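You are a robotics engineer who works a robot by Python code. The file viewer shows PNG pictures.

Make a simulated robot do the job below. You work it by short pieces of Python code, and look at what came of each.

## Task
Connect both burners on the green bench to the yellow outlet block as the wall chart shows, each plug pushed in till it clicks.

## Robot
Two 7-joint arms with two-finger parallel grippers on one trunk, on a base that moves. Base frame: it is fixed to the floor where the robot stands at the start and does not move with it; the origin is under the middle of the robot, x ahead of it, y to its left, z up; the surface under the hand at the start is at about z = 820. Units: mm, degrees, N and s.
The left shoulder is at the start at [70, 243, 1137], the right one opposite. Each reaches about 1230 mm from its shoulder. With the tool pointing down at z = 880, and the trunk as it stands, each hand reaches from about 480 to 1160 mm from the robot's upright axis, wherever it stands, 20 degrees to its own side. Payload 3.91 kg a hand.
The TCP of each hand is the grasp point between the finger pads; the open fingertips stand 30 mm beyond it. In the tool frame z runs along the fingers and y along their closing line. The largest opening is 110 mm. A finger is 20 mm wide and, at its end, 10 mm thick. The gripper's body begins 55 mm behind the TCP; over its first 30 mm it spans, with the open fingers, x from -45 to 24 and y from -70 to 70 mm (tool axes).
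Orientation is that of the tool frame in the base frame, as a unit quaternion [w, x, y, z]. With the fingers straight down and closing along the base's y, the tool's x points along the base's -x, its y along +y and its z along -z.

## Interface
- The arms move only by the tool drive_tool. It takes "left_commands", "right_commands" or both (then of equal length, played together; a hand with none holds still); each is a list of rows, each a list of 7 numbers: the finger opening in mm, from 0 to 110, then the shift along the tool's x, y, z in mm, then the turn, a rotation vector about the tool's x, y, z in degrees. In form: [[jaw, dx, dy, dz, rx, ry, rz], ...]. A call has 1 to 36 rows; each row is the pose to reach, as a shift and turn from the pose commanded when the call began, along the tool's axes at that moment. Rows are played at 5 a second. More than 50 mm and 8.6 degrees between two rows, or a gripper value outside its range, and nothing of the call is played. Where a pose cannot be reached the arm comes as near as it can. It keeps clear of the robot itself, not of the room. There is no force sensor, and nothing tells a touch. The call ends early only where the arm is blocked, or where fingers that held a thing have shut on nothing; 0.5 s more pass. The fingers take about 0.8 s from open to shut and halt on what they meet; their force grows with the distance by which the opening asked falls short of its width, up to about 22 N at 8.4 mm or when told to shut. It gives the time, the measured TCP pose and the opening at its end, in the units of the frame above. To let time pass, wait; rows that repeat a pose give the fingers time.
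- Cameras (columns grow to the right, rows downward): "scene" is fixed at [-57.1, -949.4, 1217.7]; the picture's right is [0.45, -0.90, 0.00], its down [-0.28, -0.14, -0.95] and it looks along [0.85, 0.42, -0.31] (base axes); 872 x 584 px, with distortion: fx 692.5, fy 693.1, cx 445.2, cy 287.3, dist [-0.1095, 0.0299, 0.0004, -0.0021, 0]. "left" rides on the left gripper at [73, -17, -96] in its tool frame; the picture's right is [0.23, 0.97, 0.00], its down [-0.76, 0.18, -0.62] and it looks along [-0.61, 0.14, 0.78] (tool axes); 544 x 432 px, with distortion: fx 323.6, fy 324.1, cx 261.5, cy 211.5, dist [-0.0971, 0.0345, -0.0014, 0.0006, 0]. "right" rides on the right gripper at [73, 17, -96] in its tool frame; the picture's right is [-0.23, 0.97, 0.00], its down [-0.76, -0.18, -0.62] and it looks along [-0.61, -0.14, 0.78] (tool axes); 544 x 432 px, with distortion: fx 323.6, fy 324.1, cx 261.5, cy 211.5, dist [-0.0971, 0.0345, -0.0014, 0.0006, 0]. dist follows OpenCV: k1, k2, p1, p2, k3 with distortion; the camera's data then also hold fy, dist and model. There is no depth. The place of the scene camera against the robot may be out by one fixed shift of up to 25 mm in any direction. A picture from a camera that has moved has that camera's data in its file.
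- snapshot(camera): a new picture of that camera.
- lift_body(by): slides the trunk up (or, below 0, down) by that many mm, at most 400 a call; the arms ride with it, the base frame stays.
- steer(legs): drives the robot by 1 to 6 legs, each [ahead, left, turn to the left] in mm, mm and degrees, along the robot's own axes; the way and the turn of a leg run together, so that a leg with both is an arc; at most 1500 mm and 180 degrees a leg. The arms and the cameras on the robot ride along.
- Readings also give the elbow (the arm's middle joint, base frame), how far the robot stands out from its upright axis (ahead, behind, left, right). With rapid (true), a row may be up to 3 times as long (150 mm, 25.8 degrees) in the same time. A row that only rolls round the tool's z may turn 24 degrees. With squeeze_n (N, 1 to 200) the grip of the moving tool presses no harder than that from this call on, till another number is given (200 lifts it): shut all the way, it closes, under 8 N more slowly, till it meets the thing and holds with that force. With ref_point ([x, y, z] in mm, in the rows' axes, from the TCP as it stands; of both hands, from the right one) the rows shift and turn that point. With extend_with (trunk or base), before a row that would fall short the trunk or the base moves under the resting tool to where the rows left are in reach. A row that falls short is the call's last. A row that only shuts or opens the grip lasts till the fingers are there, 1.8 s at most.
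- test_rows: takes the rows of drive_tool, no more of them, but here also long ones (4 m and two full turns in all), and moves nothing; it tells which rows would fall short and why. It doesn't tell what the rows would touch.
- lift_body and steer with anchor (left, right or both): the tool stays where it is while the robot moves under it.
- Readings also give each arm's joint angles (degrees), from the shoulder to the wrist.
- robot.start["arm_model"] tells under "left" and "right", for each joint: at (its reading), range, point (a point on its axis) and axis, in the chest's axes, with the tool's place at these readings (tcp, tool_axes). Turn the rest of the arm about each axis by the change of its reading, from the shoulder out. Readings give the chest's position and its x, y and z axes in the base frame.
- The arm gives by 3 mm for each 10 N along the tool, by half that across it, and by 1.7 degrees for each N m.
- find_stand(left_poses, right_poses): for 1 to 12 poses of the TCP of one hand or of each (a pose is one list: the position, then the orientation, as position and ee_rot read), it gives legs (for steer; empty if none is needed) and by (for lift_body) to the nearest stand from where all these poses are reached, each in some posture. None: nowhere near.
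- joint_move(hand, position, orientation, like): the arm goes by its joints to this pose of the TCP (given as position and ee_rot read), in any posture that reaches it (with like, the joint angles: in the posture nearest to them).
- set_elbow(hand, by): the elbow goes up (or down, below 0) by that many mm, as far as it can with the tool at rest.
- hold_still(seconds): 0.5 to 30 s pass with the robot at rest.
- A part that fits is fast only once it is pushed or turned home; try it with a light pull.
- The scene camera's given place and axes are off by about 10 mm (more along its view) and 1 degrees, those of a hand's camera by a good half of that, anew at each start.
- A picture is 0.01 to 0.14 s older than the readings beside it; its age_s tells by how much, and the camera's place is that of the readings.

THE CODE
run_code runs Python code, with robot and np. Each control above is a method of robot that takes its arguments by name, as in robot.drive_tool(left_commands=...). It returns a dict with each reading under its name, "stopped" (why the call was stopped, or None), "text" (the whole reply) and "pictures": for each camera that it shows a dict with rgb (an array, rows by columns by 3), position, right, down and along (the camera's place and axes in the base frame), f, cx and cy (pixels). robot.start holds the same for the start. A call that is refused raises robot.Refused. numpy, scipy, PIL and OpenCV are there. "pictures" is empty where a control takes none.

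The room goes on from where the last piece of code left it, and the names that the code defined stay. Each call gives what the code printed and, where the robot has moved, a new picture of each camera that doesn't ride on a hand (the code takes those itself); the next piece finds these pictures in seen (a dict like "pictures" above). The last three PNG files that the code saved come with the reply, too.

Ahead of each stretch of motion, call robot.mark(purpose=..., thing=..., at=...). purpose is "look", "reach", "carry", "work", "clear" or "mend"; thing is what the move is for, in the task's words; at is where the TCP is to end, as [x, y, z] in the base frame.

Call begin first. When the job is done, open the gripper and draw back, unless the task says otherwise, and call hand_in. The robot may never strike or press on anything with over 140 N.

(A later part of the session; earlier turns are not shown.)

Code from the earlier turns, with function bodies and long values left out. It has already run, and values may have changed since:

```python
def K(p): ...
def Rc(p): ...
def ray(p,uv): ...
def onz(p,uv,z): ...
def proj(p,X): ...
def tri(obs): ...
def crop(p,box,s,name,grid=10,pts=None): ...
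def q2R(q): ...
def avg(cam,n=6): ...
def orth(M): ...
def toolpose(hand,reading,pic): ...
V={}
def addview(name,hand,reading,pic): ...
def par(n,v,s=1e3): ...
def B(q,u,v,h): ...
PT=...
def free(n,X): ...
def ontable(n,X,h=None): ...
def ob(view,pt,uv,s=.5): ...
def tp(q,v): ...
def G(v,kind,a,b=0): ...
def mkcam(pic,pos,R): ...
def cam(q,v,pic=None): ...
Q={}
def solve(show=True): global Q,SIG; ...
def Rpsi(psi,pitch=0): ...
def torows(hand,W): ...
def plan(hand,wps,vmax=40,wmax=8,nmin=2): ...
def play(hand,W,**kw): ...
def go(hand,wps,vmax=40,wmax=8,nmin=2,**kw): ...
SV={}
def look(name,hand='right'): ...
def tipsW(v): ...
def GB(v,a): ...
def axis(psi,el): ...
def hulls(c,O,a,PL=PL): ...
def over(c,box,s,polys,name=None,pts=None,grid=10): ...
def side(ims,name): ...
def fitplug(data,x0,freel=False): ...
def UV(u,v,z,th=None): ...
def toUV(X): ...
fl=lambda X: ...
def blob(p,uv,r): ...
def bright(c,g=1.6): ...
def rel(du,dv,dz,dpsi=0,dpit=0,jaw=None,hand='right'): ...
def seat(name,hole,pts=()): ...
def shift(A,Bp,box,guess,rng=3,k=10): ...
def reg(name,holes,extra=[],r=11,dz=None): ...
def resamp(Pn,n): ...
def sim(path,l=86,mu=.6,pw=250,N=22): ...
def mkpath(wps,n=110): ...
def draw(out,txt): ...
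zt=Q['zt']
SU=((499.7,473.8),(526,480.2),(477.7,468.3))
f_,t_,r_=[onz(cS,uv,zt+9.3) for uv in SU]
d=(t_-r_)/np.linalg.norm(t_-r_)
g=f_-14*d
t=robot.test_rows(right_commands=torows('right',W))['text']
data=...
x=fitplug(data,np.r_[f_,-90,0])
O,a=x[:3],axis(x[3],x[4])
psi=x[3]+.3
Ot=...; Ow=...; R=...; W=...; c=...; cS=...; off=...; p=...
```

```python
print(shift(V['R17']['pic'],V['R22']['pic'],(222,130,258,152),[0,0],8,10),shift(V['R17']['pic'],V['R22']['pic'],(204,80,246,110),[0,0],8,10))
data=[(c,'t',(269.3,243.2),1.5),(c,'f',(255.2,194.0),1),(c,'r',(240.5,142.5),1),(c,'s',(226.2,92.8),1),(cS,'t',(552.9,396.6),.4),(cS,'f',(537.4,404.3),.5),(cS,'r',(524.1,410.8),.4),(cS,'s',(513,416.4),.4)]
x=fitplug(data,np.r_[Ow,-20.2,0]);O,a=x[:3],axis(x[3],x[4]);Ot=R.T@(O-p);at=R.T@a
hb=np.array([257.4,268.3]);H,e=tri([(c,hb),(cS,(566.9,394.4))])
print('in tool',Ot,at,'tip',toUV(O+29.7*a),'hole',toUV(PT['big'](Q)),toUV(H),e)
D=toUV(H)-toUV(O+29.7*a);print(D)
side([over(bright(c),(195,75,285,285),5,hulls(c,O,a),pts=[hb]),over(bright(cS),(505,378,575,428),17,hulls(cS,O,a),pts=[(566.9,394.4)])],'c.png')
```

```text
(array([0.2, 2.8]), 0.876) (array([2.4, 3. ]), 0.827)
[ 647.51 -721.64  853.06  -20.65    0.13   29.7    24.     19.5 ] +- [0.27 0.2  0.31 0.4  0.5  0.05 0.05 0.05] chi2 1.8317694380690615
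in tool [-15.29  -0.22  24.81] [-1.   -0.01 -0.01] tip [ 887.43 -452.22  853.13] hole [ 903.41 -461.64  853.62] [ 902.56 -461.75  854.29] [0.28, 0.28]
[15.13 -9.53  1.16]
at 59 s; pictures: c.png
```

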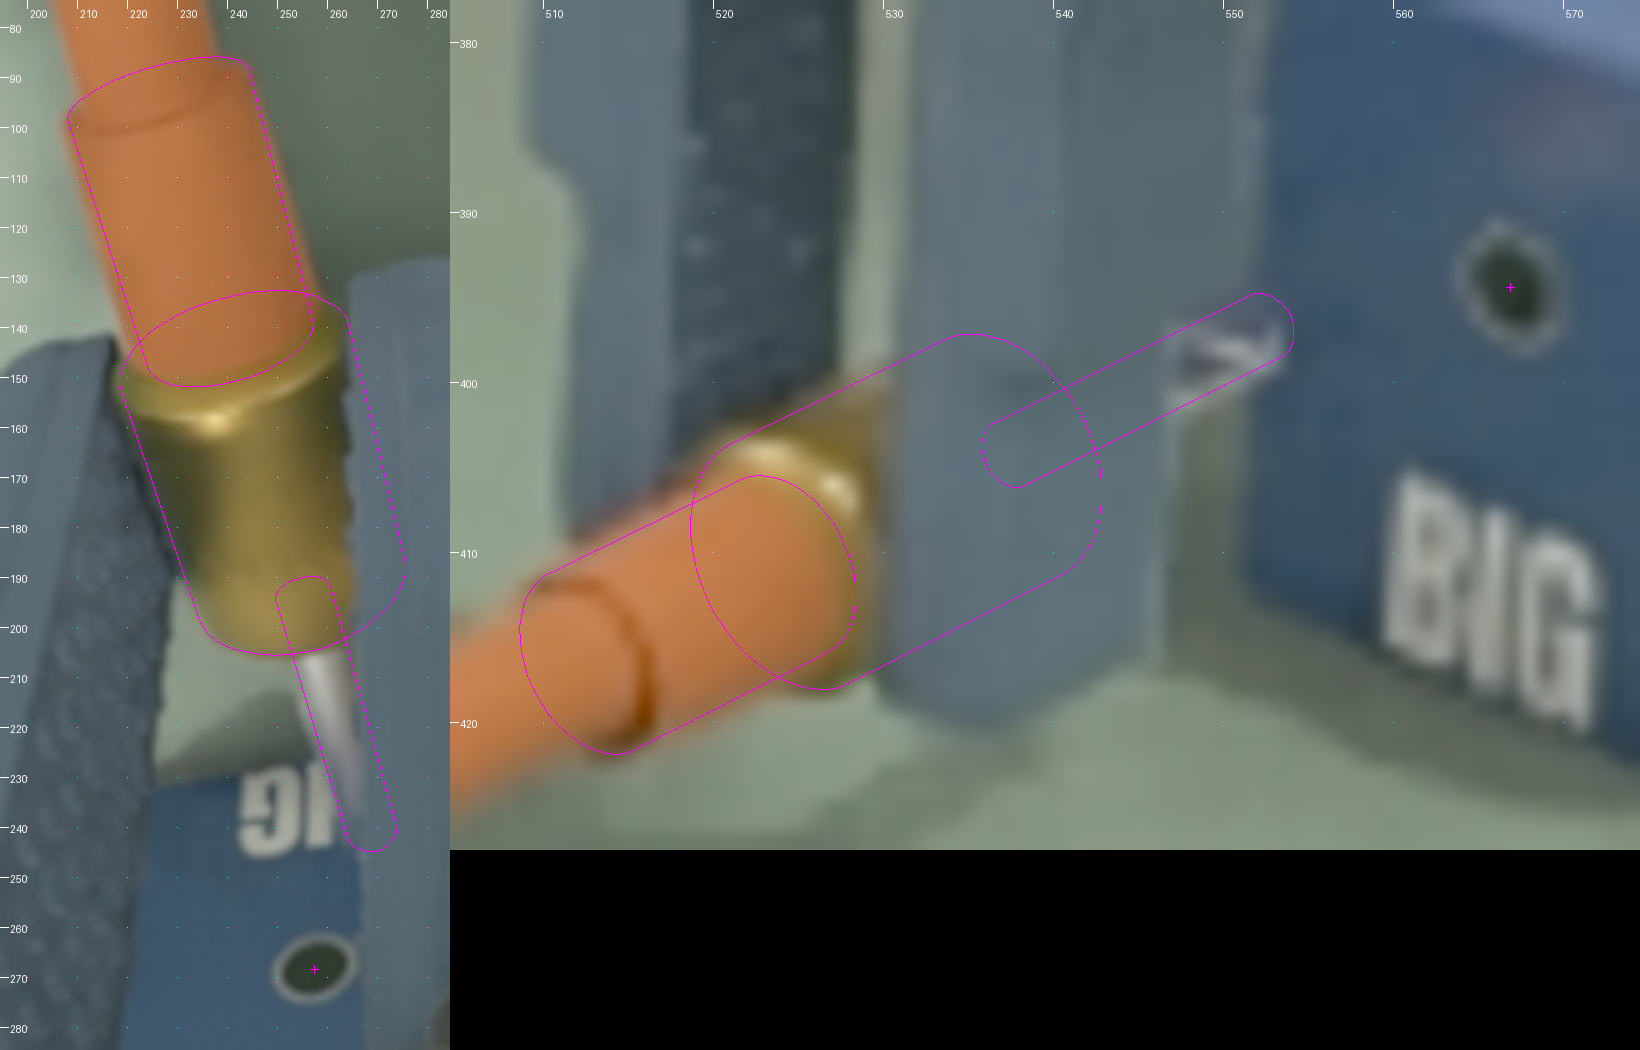

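```python
go('right',[rel(5,D[1]*.75,D[2]+.1,.1),rel(D[0]-4.8,D[1]-.7,D[2]+.1,.2)],vmax=7)
c,cS,p,R=seat('R23','big',['bbL','bbR'])
s1=shift(V['R22']['pic'],V['R23']['pic'],(245,260,253,277),[12,-16],5,10);s2=shift(SV['R22'],SV['R23'],(506,398,540,424),[11,-1],4);print(s1,s2)
H,e=tri([(c,hb+s1[0]+[.4,0]),(cS,(566.9,394.4))])
Tp,e2=tri([(c,(269.3,243.2)),(cS,np.array([552.9,396.8])+s2[0]+[-.25,0])])
D=toUV(H-Tp);print(toUV(H),e,toUV(Tp),e2,D)
side([crop(bright(V[v]['pic']),(245,215,285,270),16,None) for v in('R23','R11','R4')],'c.png')
```

```text
n 5 stopped None pos [639.1, -729.3, 880.3] err [-3.08  1.84  3.74] rot err [-0.23  0.04 -0.11] gap 17.7 J [-24.3, 104.4, 5.6, 97.6, 100.6, -69.0, 29.3] elbow [157.2, -766.6, 1246.5]
R23 tcp [ 639.39 -730.17  879.28] dis [ 0.58 -1.75 -2.03] [ 0.08 -0.    0.03]
tip [ 898.07 -463.01  854.68] hole [ 903.41 -461.64  853.62]
(array([ 16. , -19.1]), 0.504) (array([13. , -0.7]), 0.976)
[ 902.82 -461.72  854.32] [0.46, 0.46] [ 898.59 -463.08  853.99] [0.48, 0.48] [4.22 1.36 0.33]
at 61 s; pictures: scene, a.png, b.png, c.png
```

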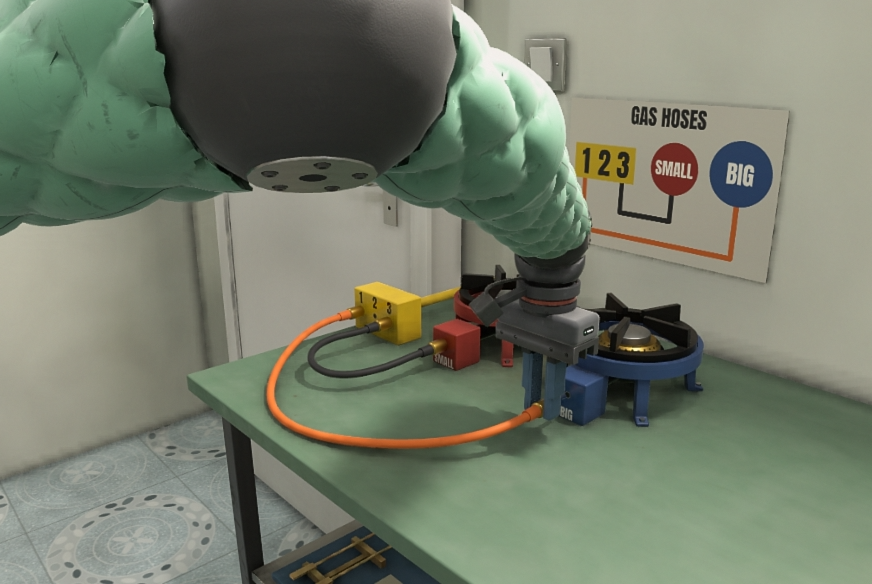

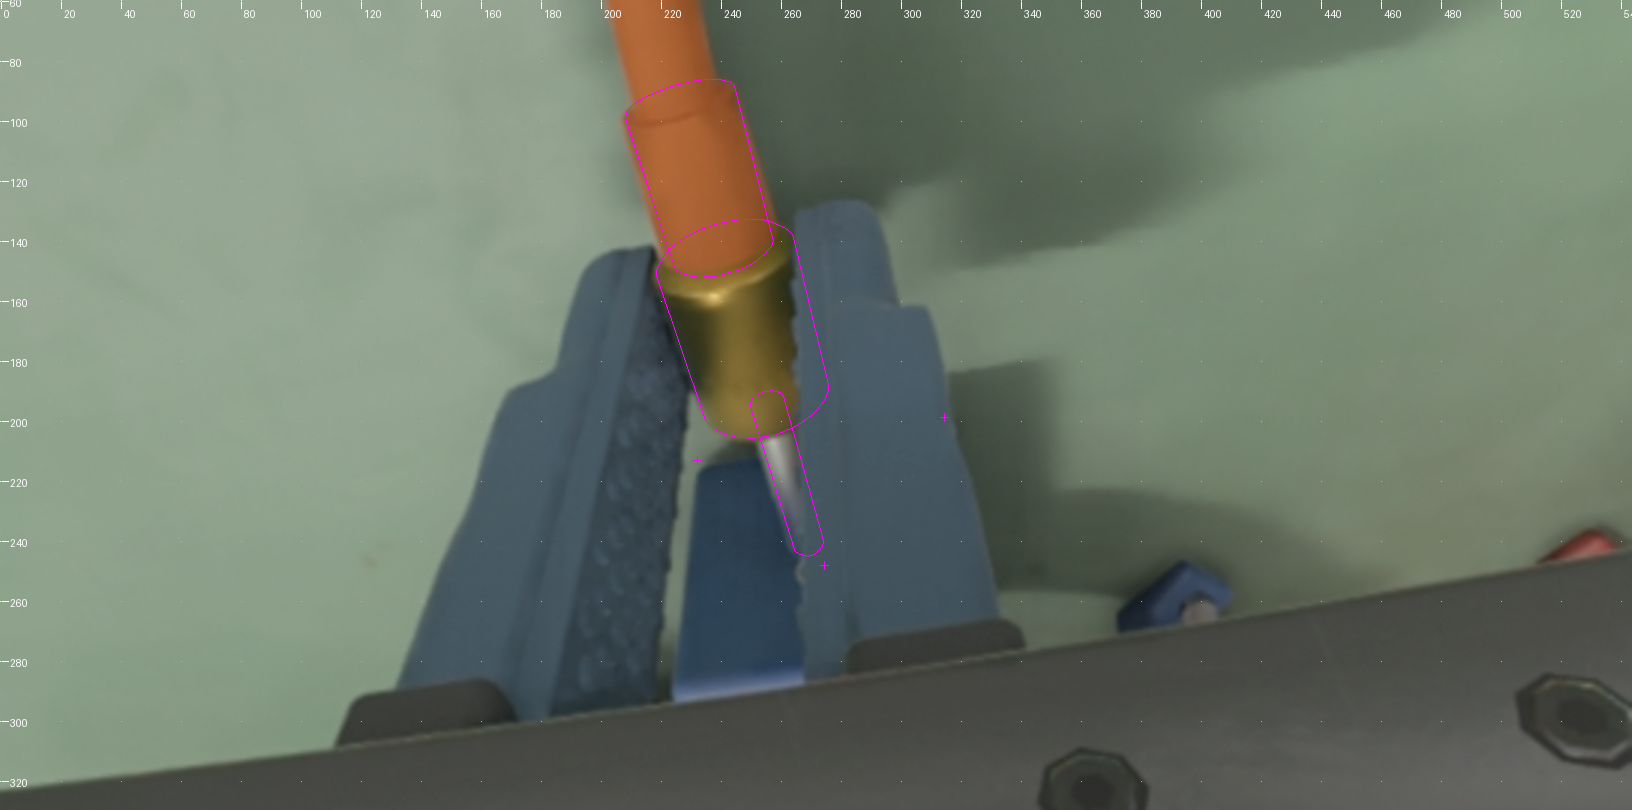

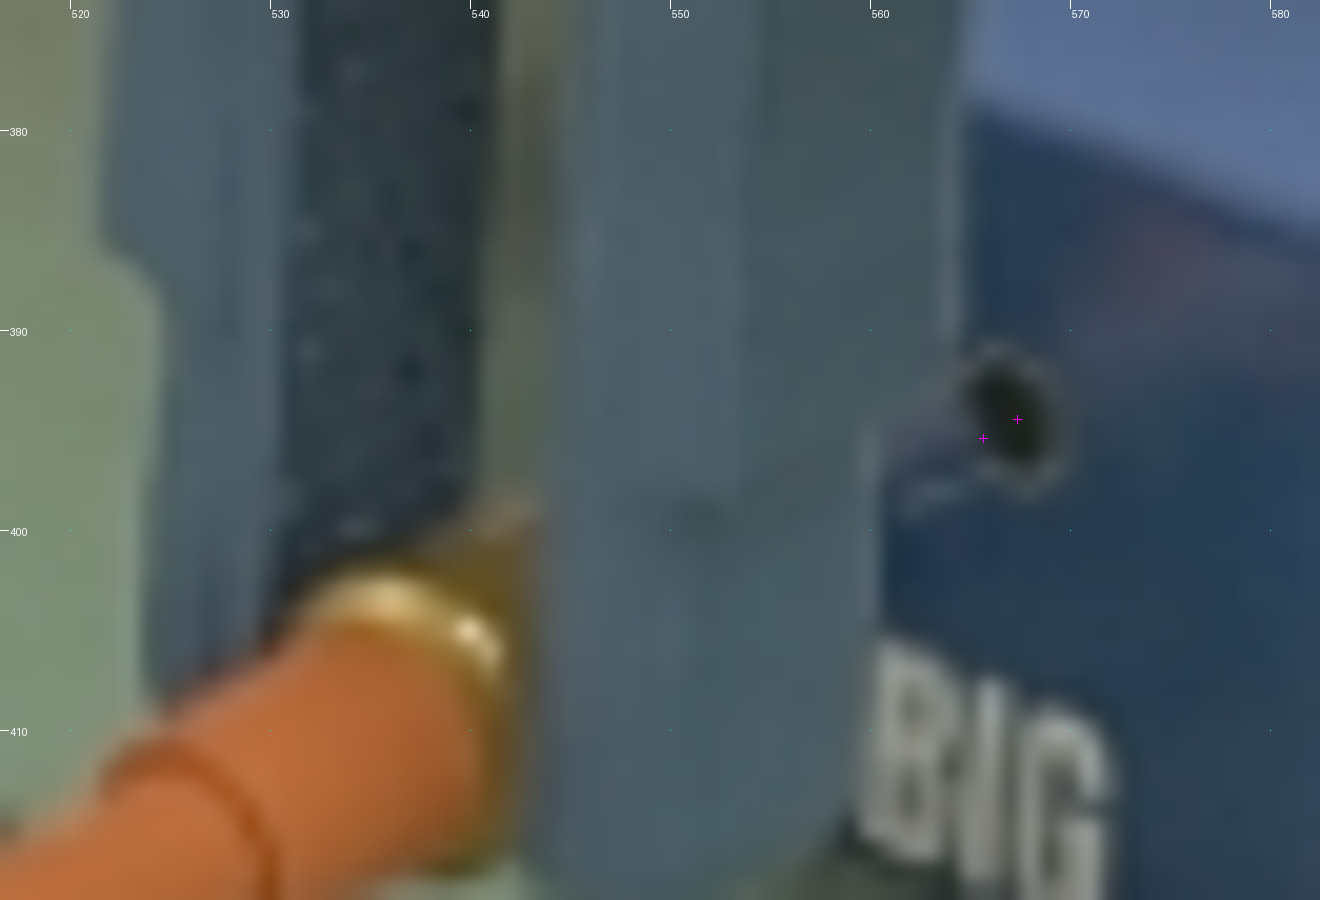

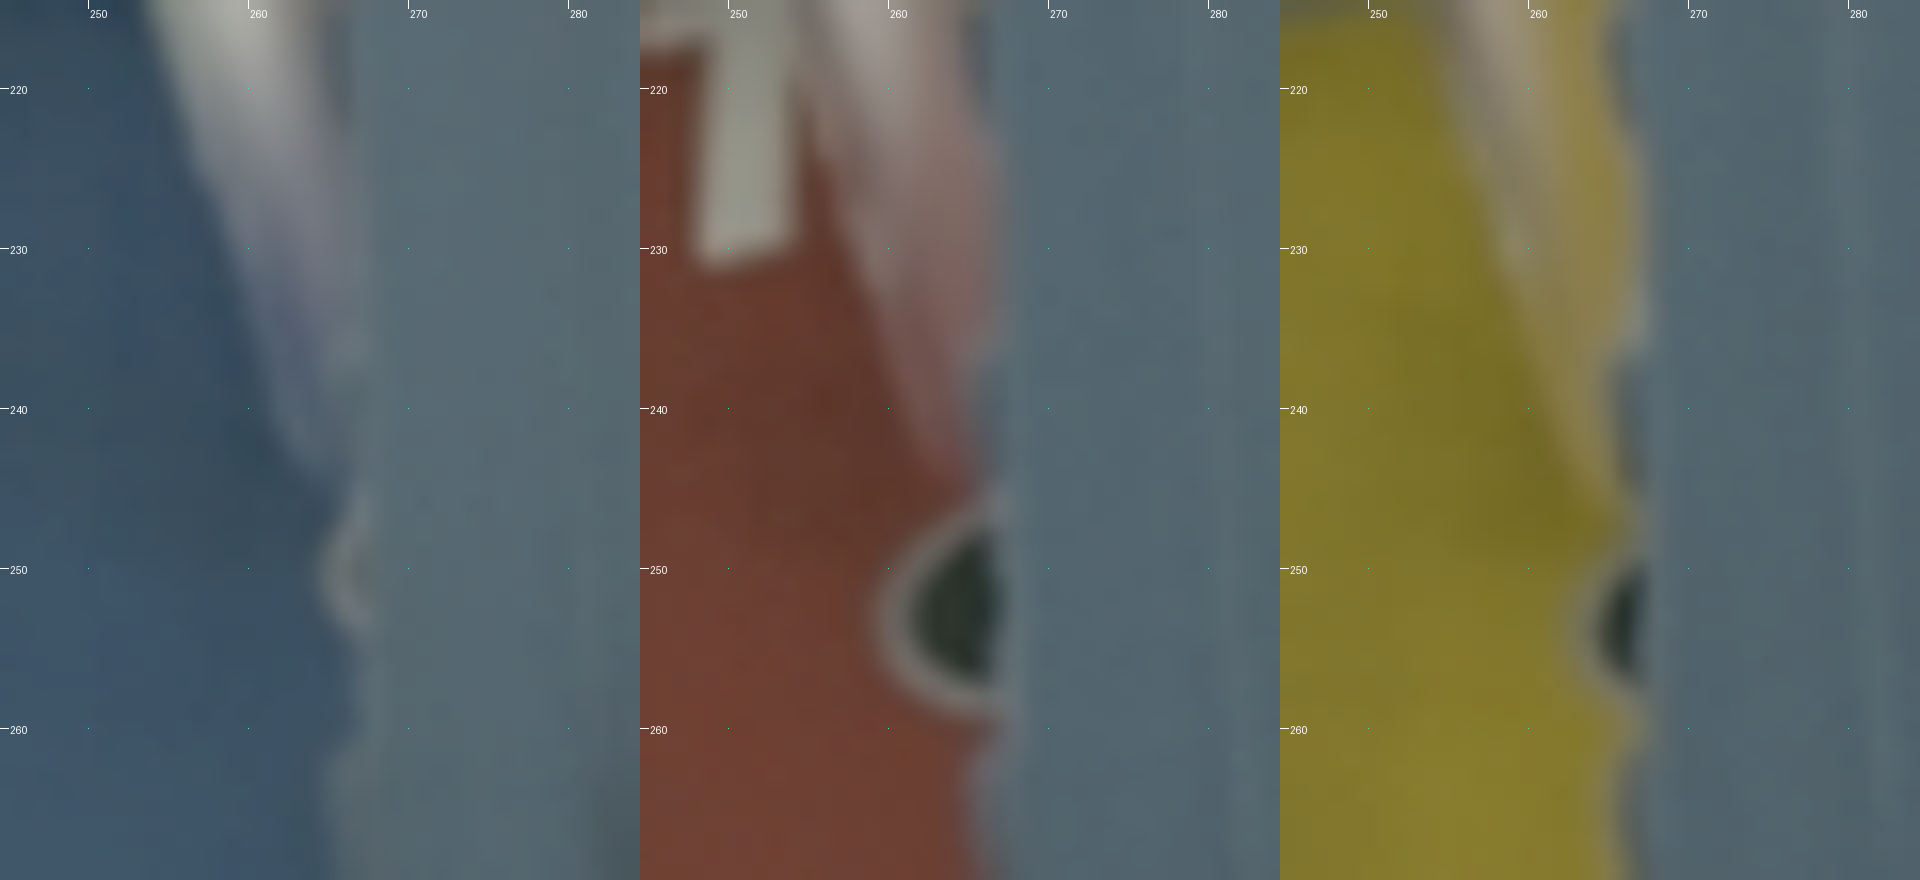

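```python
robot.mark(purpose='work',thing='push plug of the orange hose into the BIG burner',at=fl(p+UV(34,1.5,0)))
play('right',np.array([rel(d,1.5,0) for d in(1,2.5,5,8,12,16,20,24,28,31.5,34.5,36.5,37.8,37.8)]))
c,cS,p,R=seat('R24','big',['bbL','bbR'])
print(shift(V['R23']['pic'],V['R24']['pic'],(222,130,258,170),[0,0],12,5),toUV(p+R@Ot))
```

```text
n 14 stopped None pos [672.7, -741.9, 876.6] err [-5.45  0.95  0.04] rot err [-0.13  0.6  -0.34] gap 17.7 J [-34.2, 109.1, 11.5, 92.1, 105.9, -66.4, 26.4] elbow [203.0, -751.4, 1270.7]
R24 tcp [ 671.62 -742.21  876.92] dis [-2.17 -0.61  0.65] [0.05 0.05 0.09]
tip [ 932.22 -463.32  851.87] hole [ 903.41 -461.64  853.62]
(array([-0.2, -0.4]), 0.99) [ 902.52 -463.23  851.97]
at 64 s; pictures: scene, a.png, b.png
```

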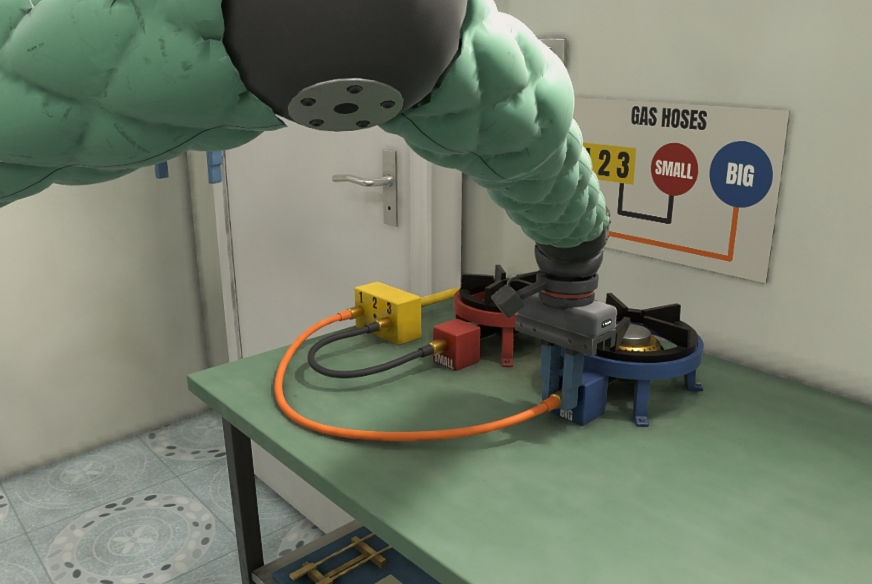

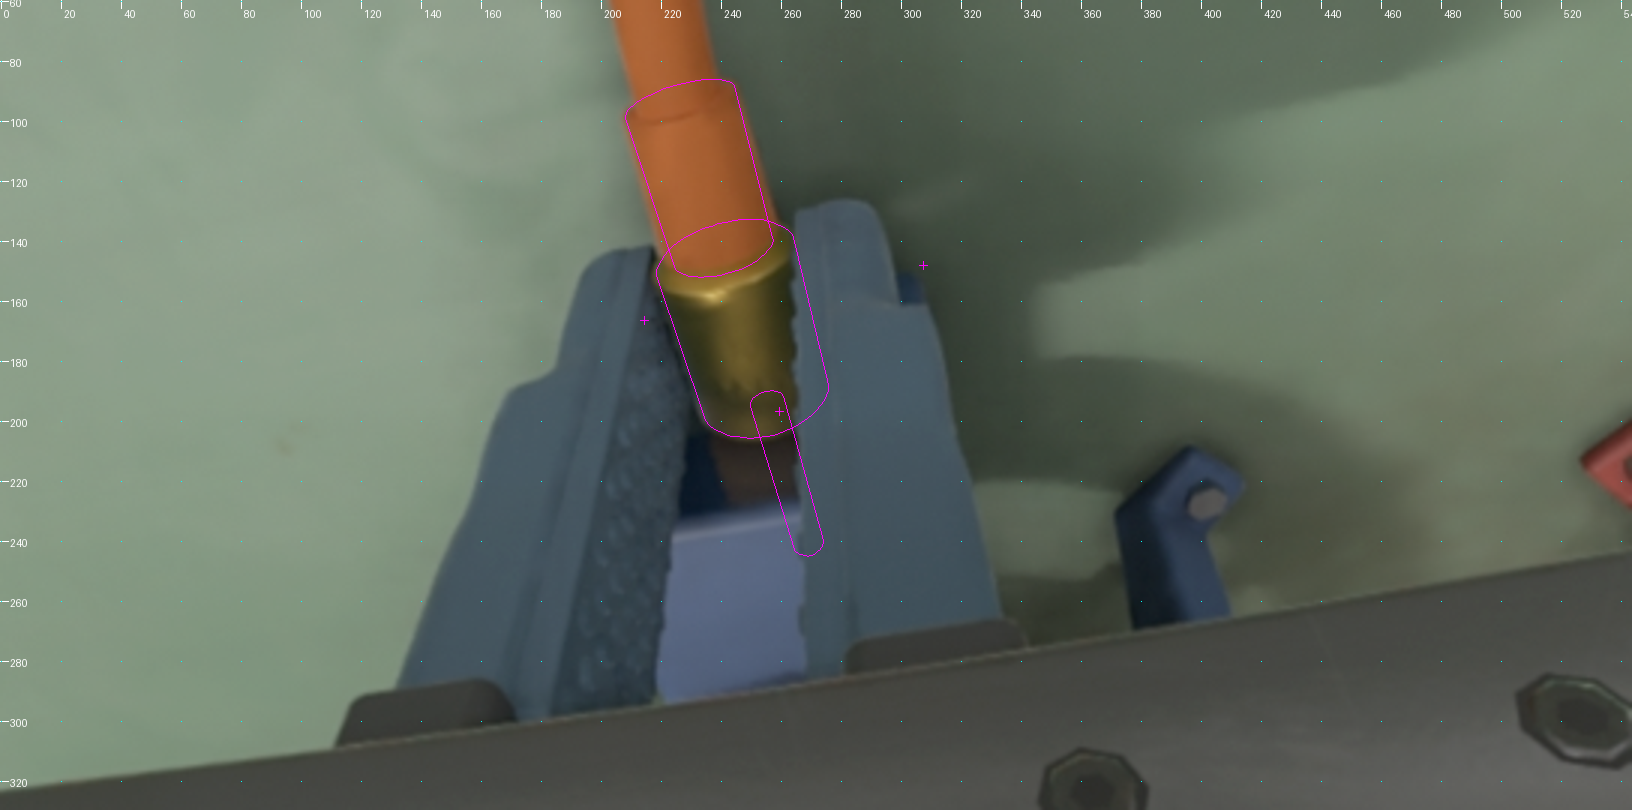

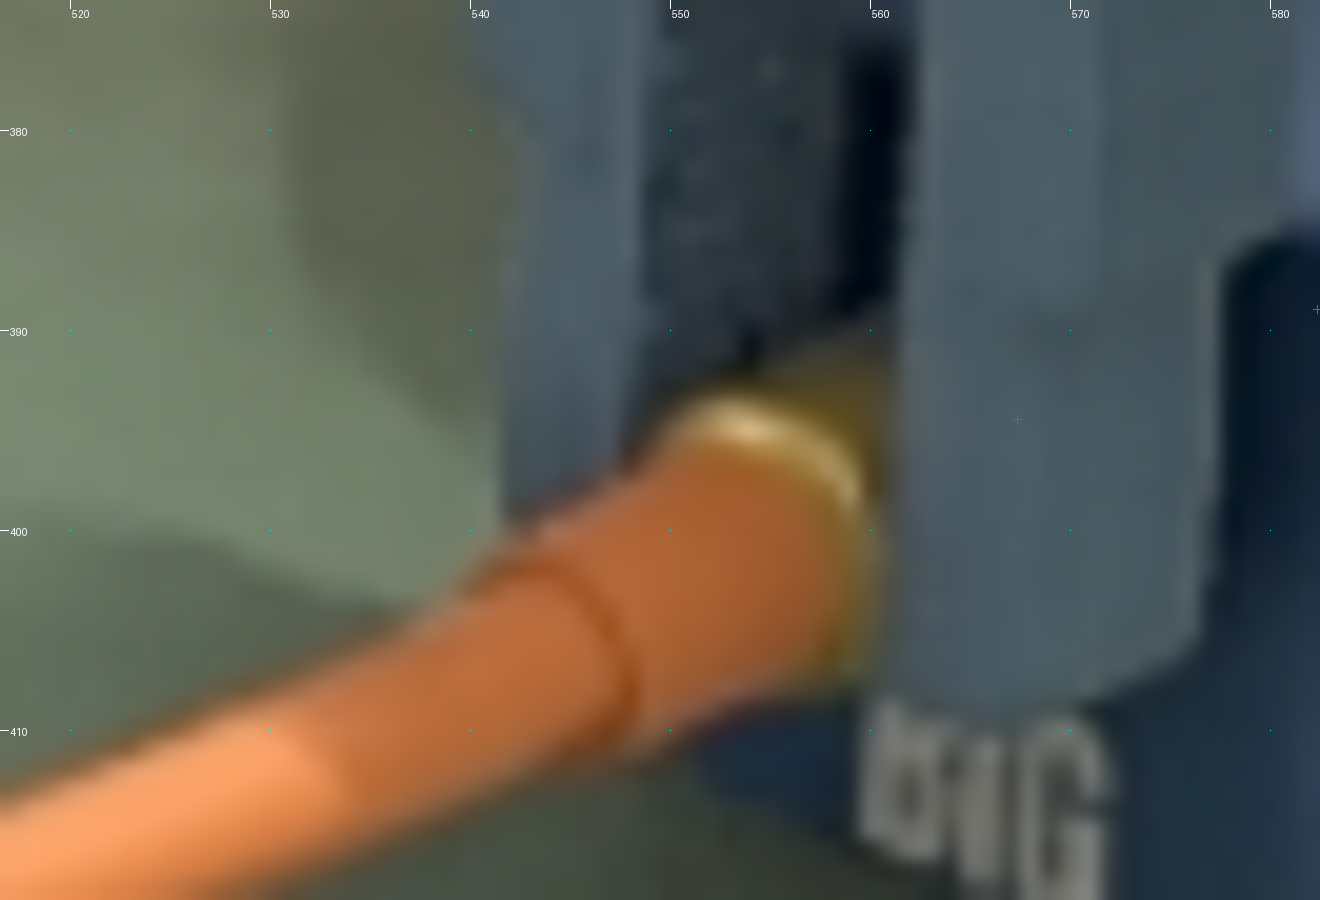

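```python
robot.mark(purpose='work',thing='light pull on the plug in the BIG burner',at=fl(p+UV(-1,0,0)))
play('right',np.array([rel(d,0,0) for d in(-2.5,-5,-6.5,-6.5)]))
look('R25');p,R=tp(Q,'R25');print(toUV(p+R@Ot))
print(shift(V['R24']['pic'],V['R25']['pic'],(222,130,258,170),[0,0],12,5),shift(V['R24']['pic'],V['R25']['pic'],(370,205,420,250),[0,0],12,5),shift(SV['R24'],SV['R25'],(536,390,562,414),[0,0]))
```

```text
n 4 stopped None pos [672.6, -741.6, 876.3] err [ 0.55 -1.01 -0.26] rot err [-0.47 -0.03 -0.34] gap 17.9 J [-32.7, 108.5, 10.8, 93.0, 104.6, -66.2, 27.4] elbow [197.5, -752.1, 1266.6]
R25 tcp [ 671.72 -741.6   877.05] dis [-1.75 -0.01  1.49] [-0.07  0.03 -0.02]
[ 902.73 -462.71  852.29]
(array([0.2, 0.2]), 0.998) (array([-0.2, -1.6]), 0.99) (array([0. , 0.2]), 0.994)
at 64 s; pictures: scene
```

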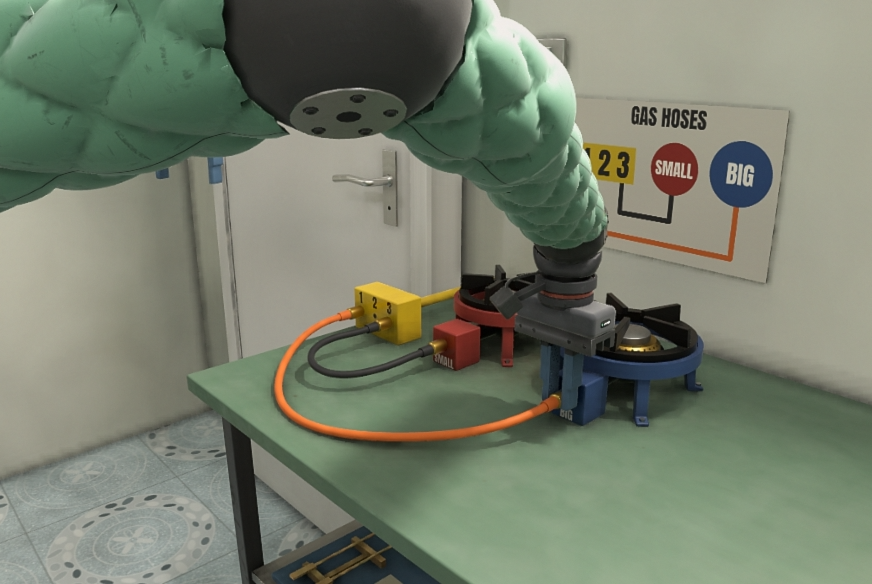

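```python
end=rel(-130,40,170,jaw=80)
robot.mark(purpose='clear',thing='plug in the BIG burner',at=fl(end[:3]))
play('right',np.array([rel(0,0,0,jaw=40)]))
go('right',[rel(-12,0,36,jaw=52),end],vmax=35)
look('R26');c=cam(Q,'R26');cS=cam(Q,'S',SV['R26']);a=axis(Q['th'],0)
hs=lambda cc:sum([hulls(cc,PT[n](Q),a)[1:] for n in('o1','o3','small','big')],[])
side([over(cS,(325,285,470,375),8,hs(cS)),over(cS,(530,370,595,430),10,hs(cS))],'a.png')
side([crop(cS,(325,285,470,375),8,None),crop(cS,(530,370,595,430),10,None)],'b.png')
crop(c,(0,0,544,330),3,'c.png',grid=0)
```

```text
n 1 stopped None pos [669.7, -740.1, 878.3] err [-2.35  0.49  1.74] rot err [0.02 0.11 0.  ] gap 39.9 J [-32.9, 108.4, 11.0, 92.9, 105.2, -66.5, 26.4] elbow [196.5, -752.7, 1266.7]
n 9 stopped None pos [563.6, -656.6, 1049.1] err [-0.42  1.36  2.54] rot err [-0.11  0.02 -0.22] gap 79.4 J [16.9, 105.1, -15.8, 112.2, 103.6, -85.7, 37.3] elbow [67.6, -766.8, 1273.7]
R26 tcp [ 562.06 -657.07 1049.38] dis [-3.08 -0.95  0.57] [ 0.22 -0.06  0.02]
at 68 s; pictures: scene, a.png, b.png, c.png
```

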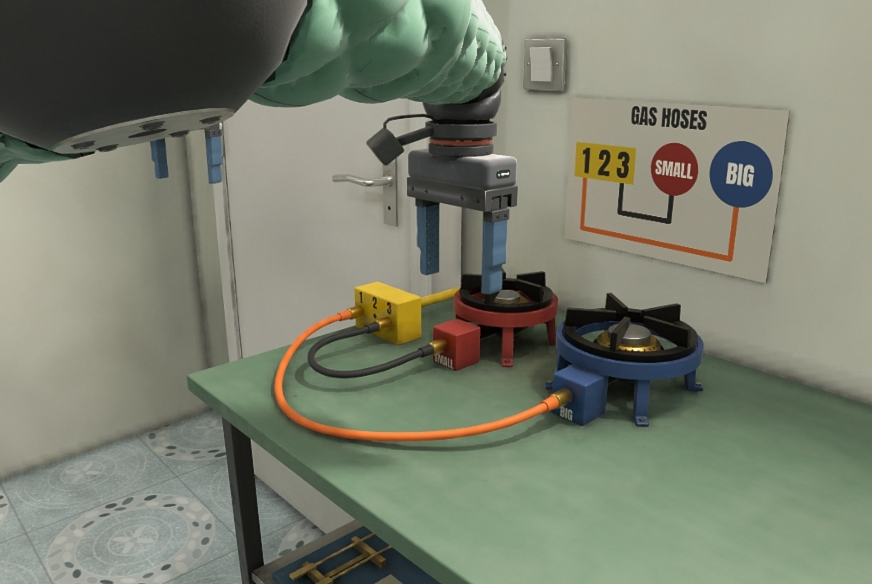

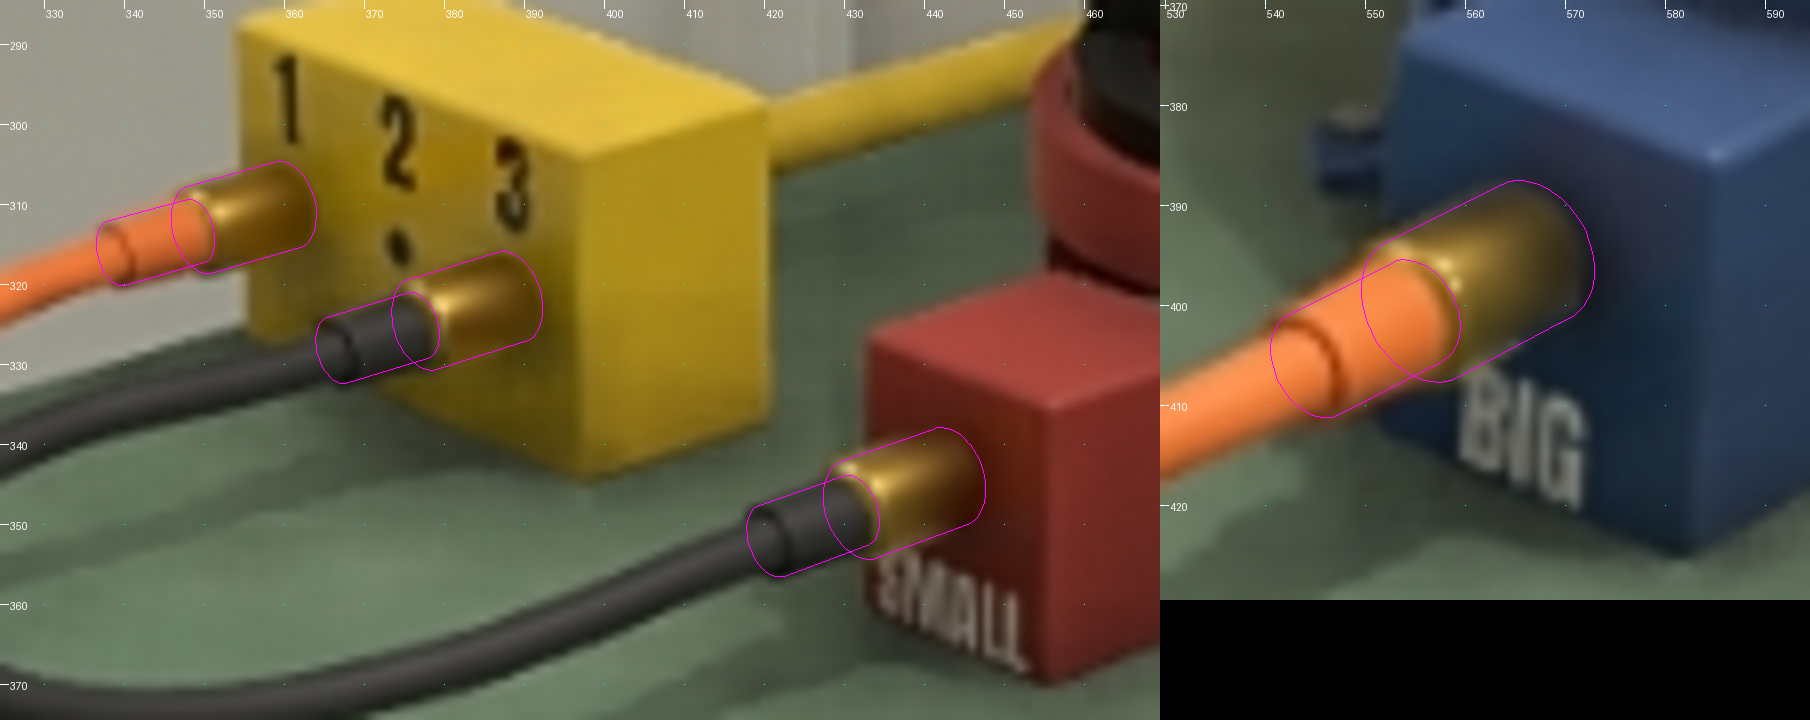

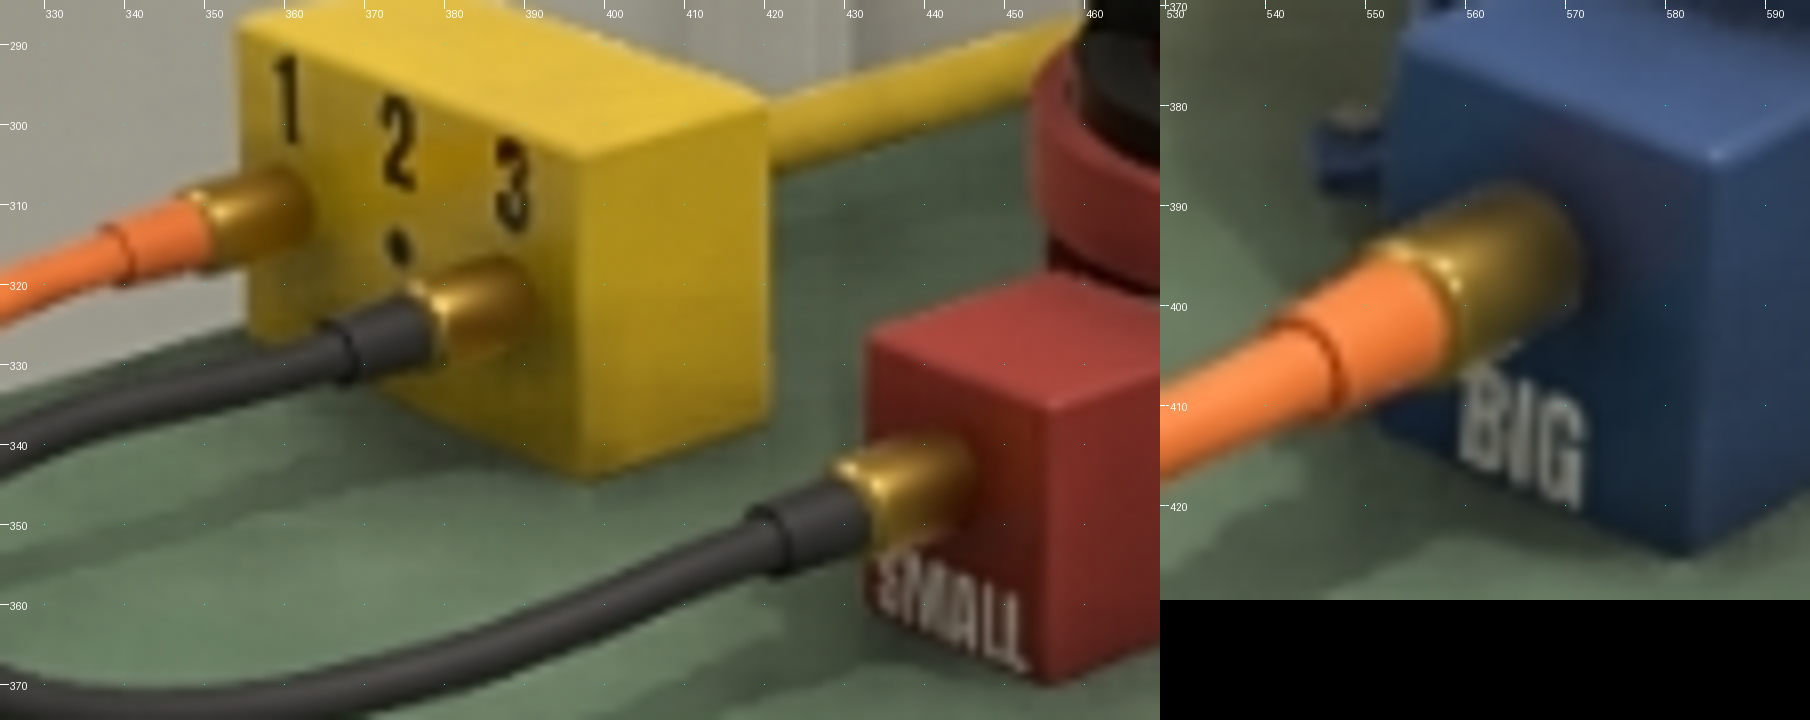

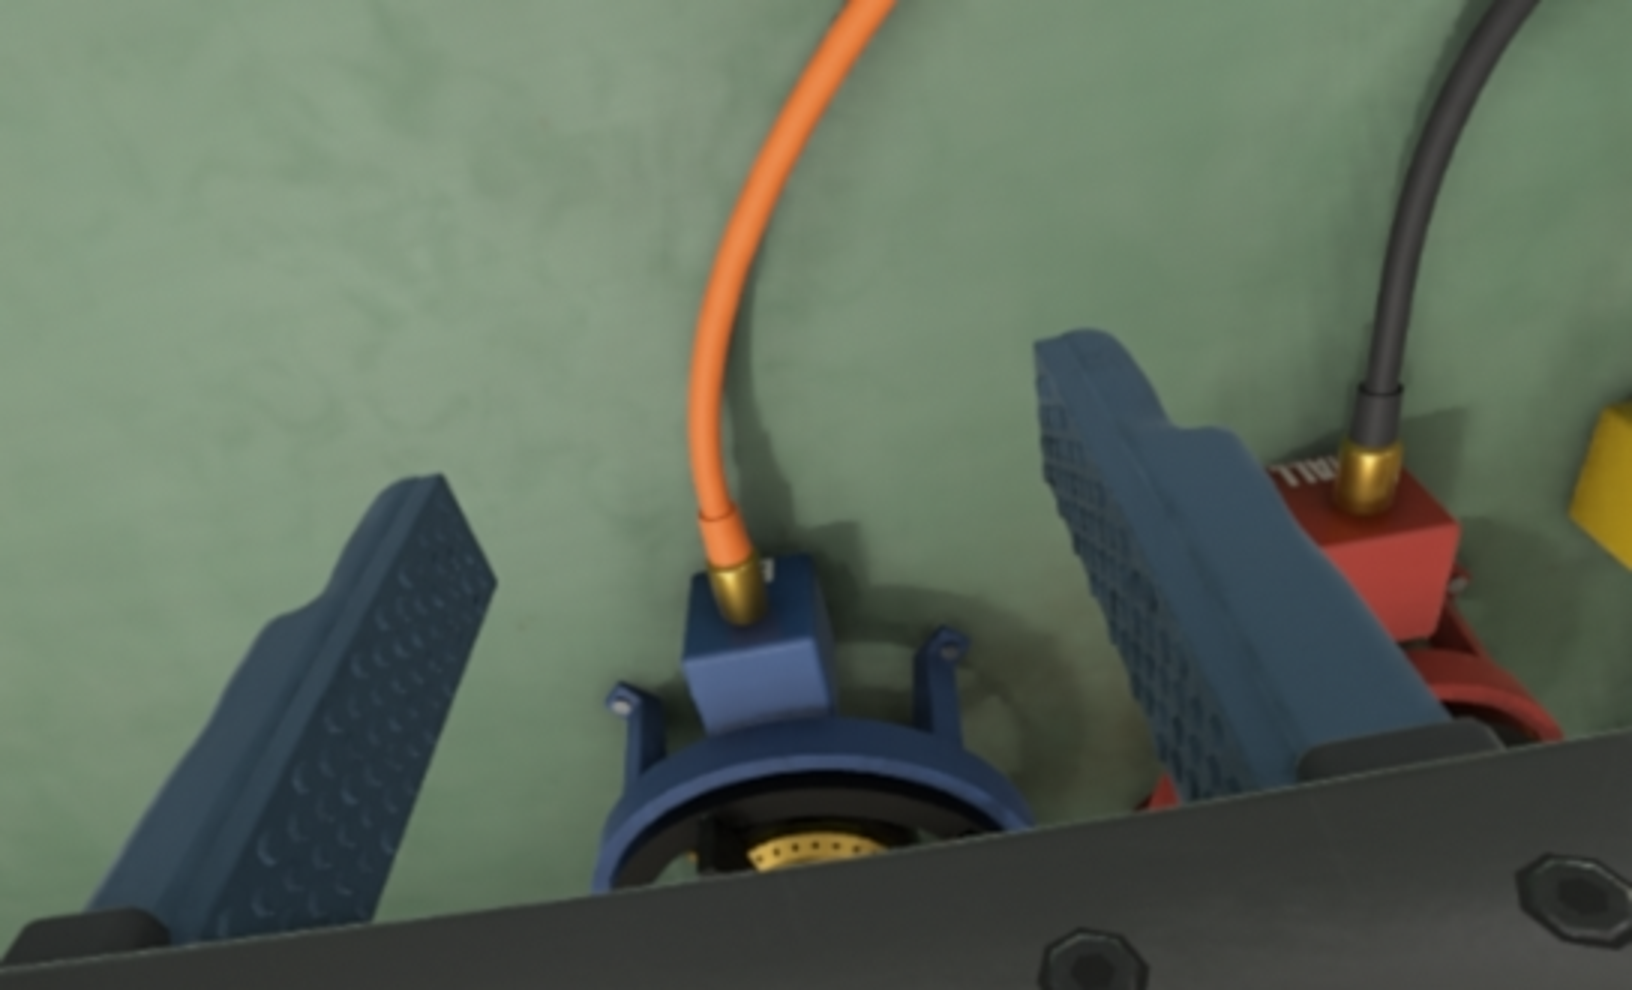

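Request:
hand_in()

```text
Handed in.
```

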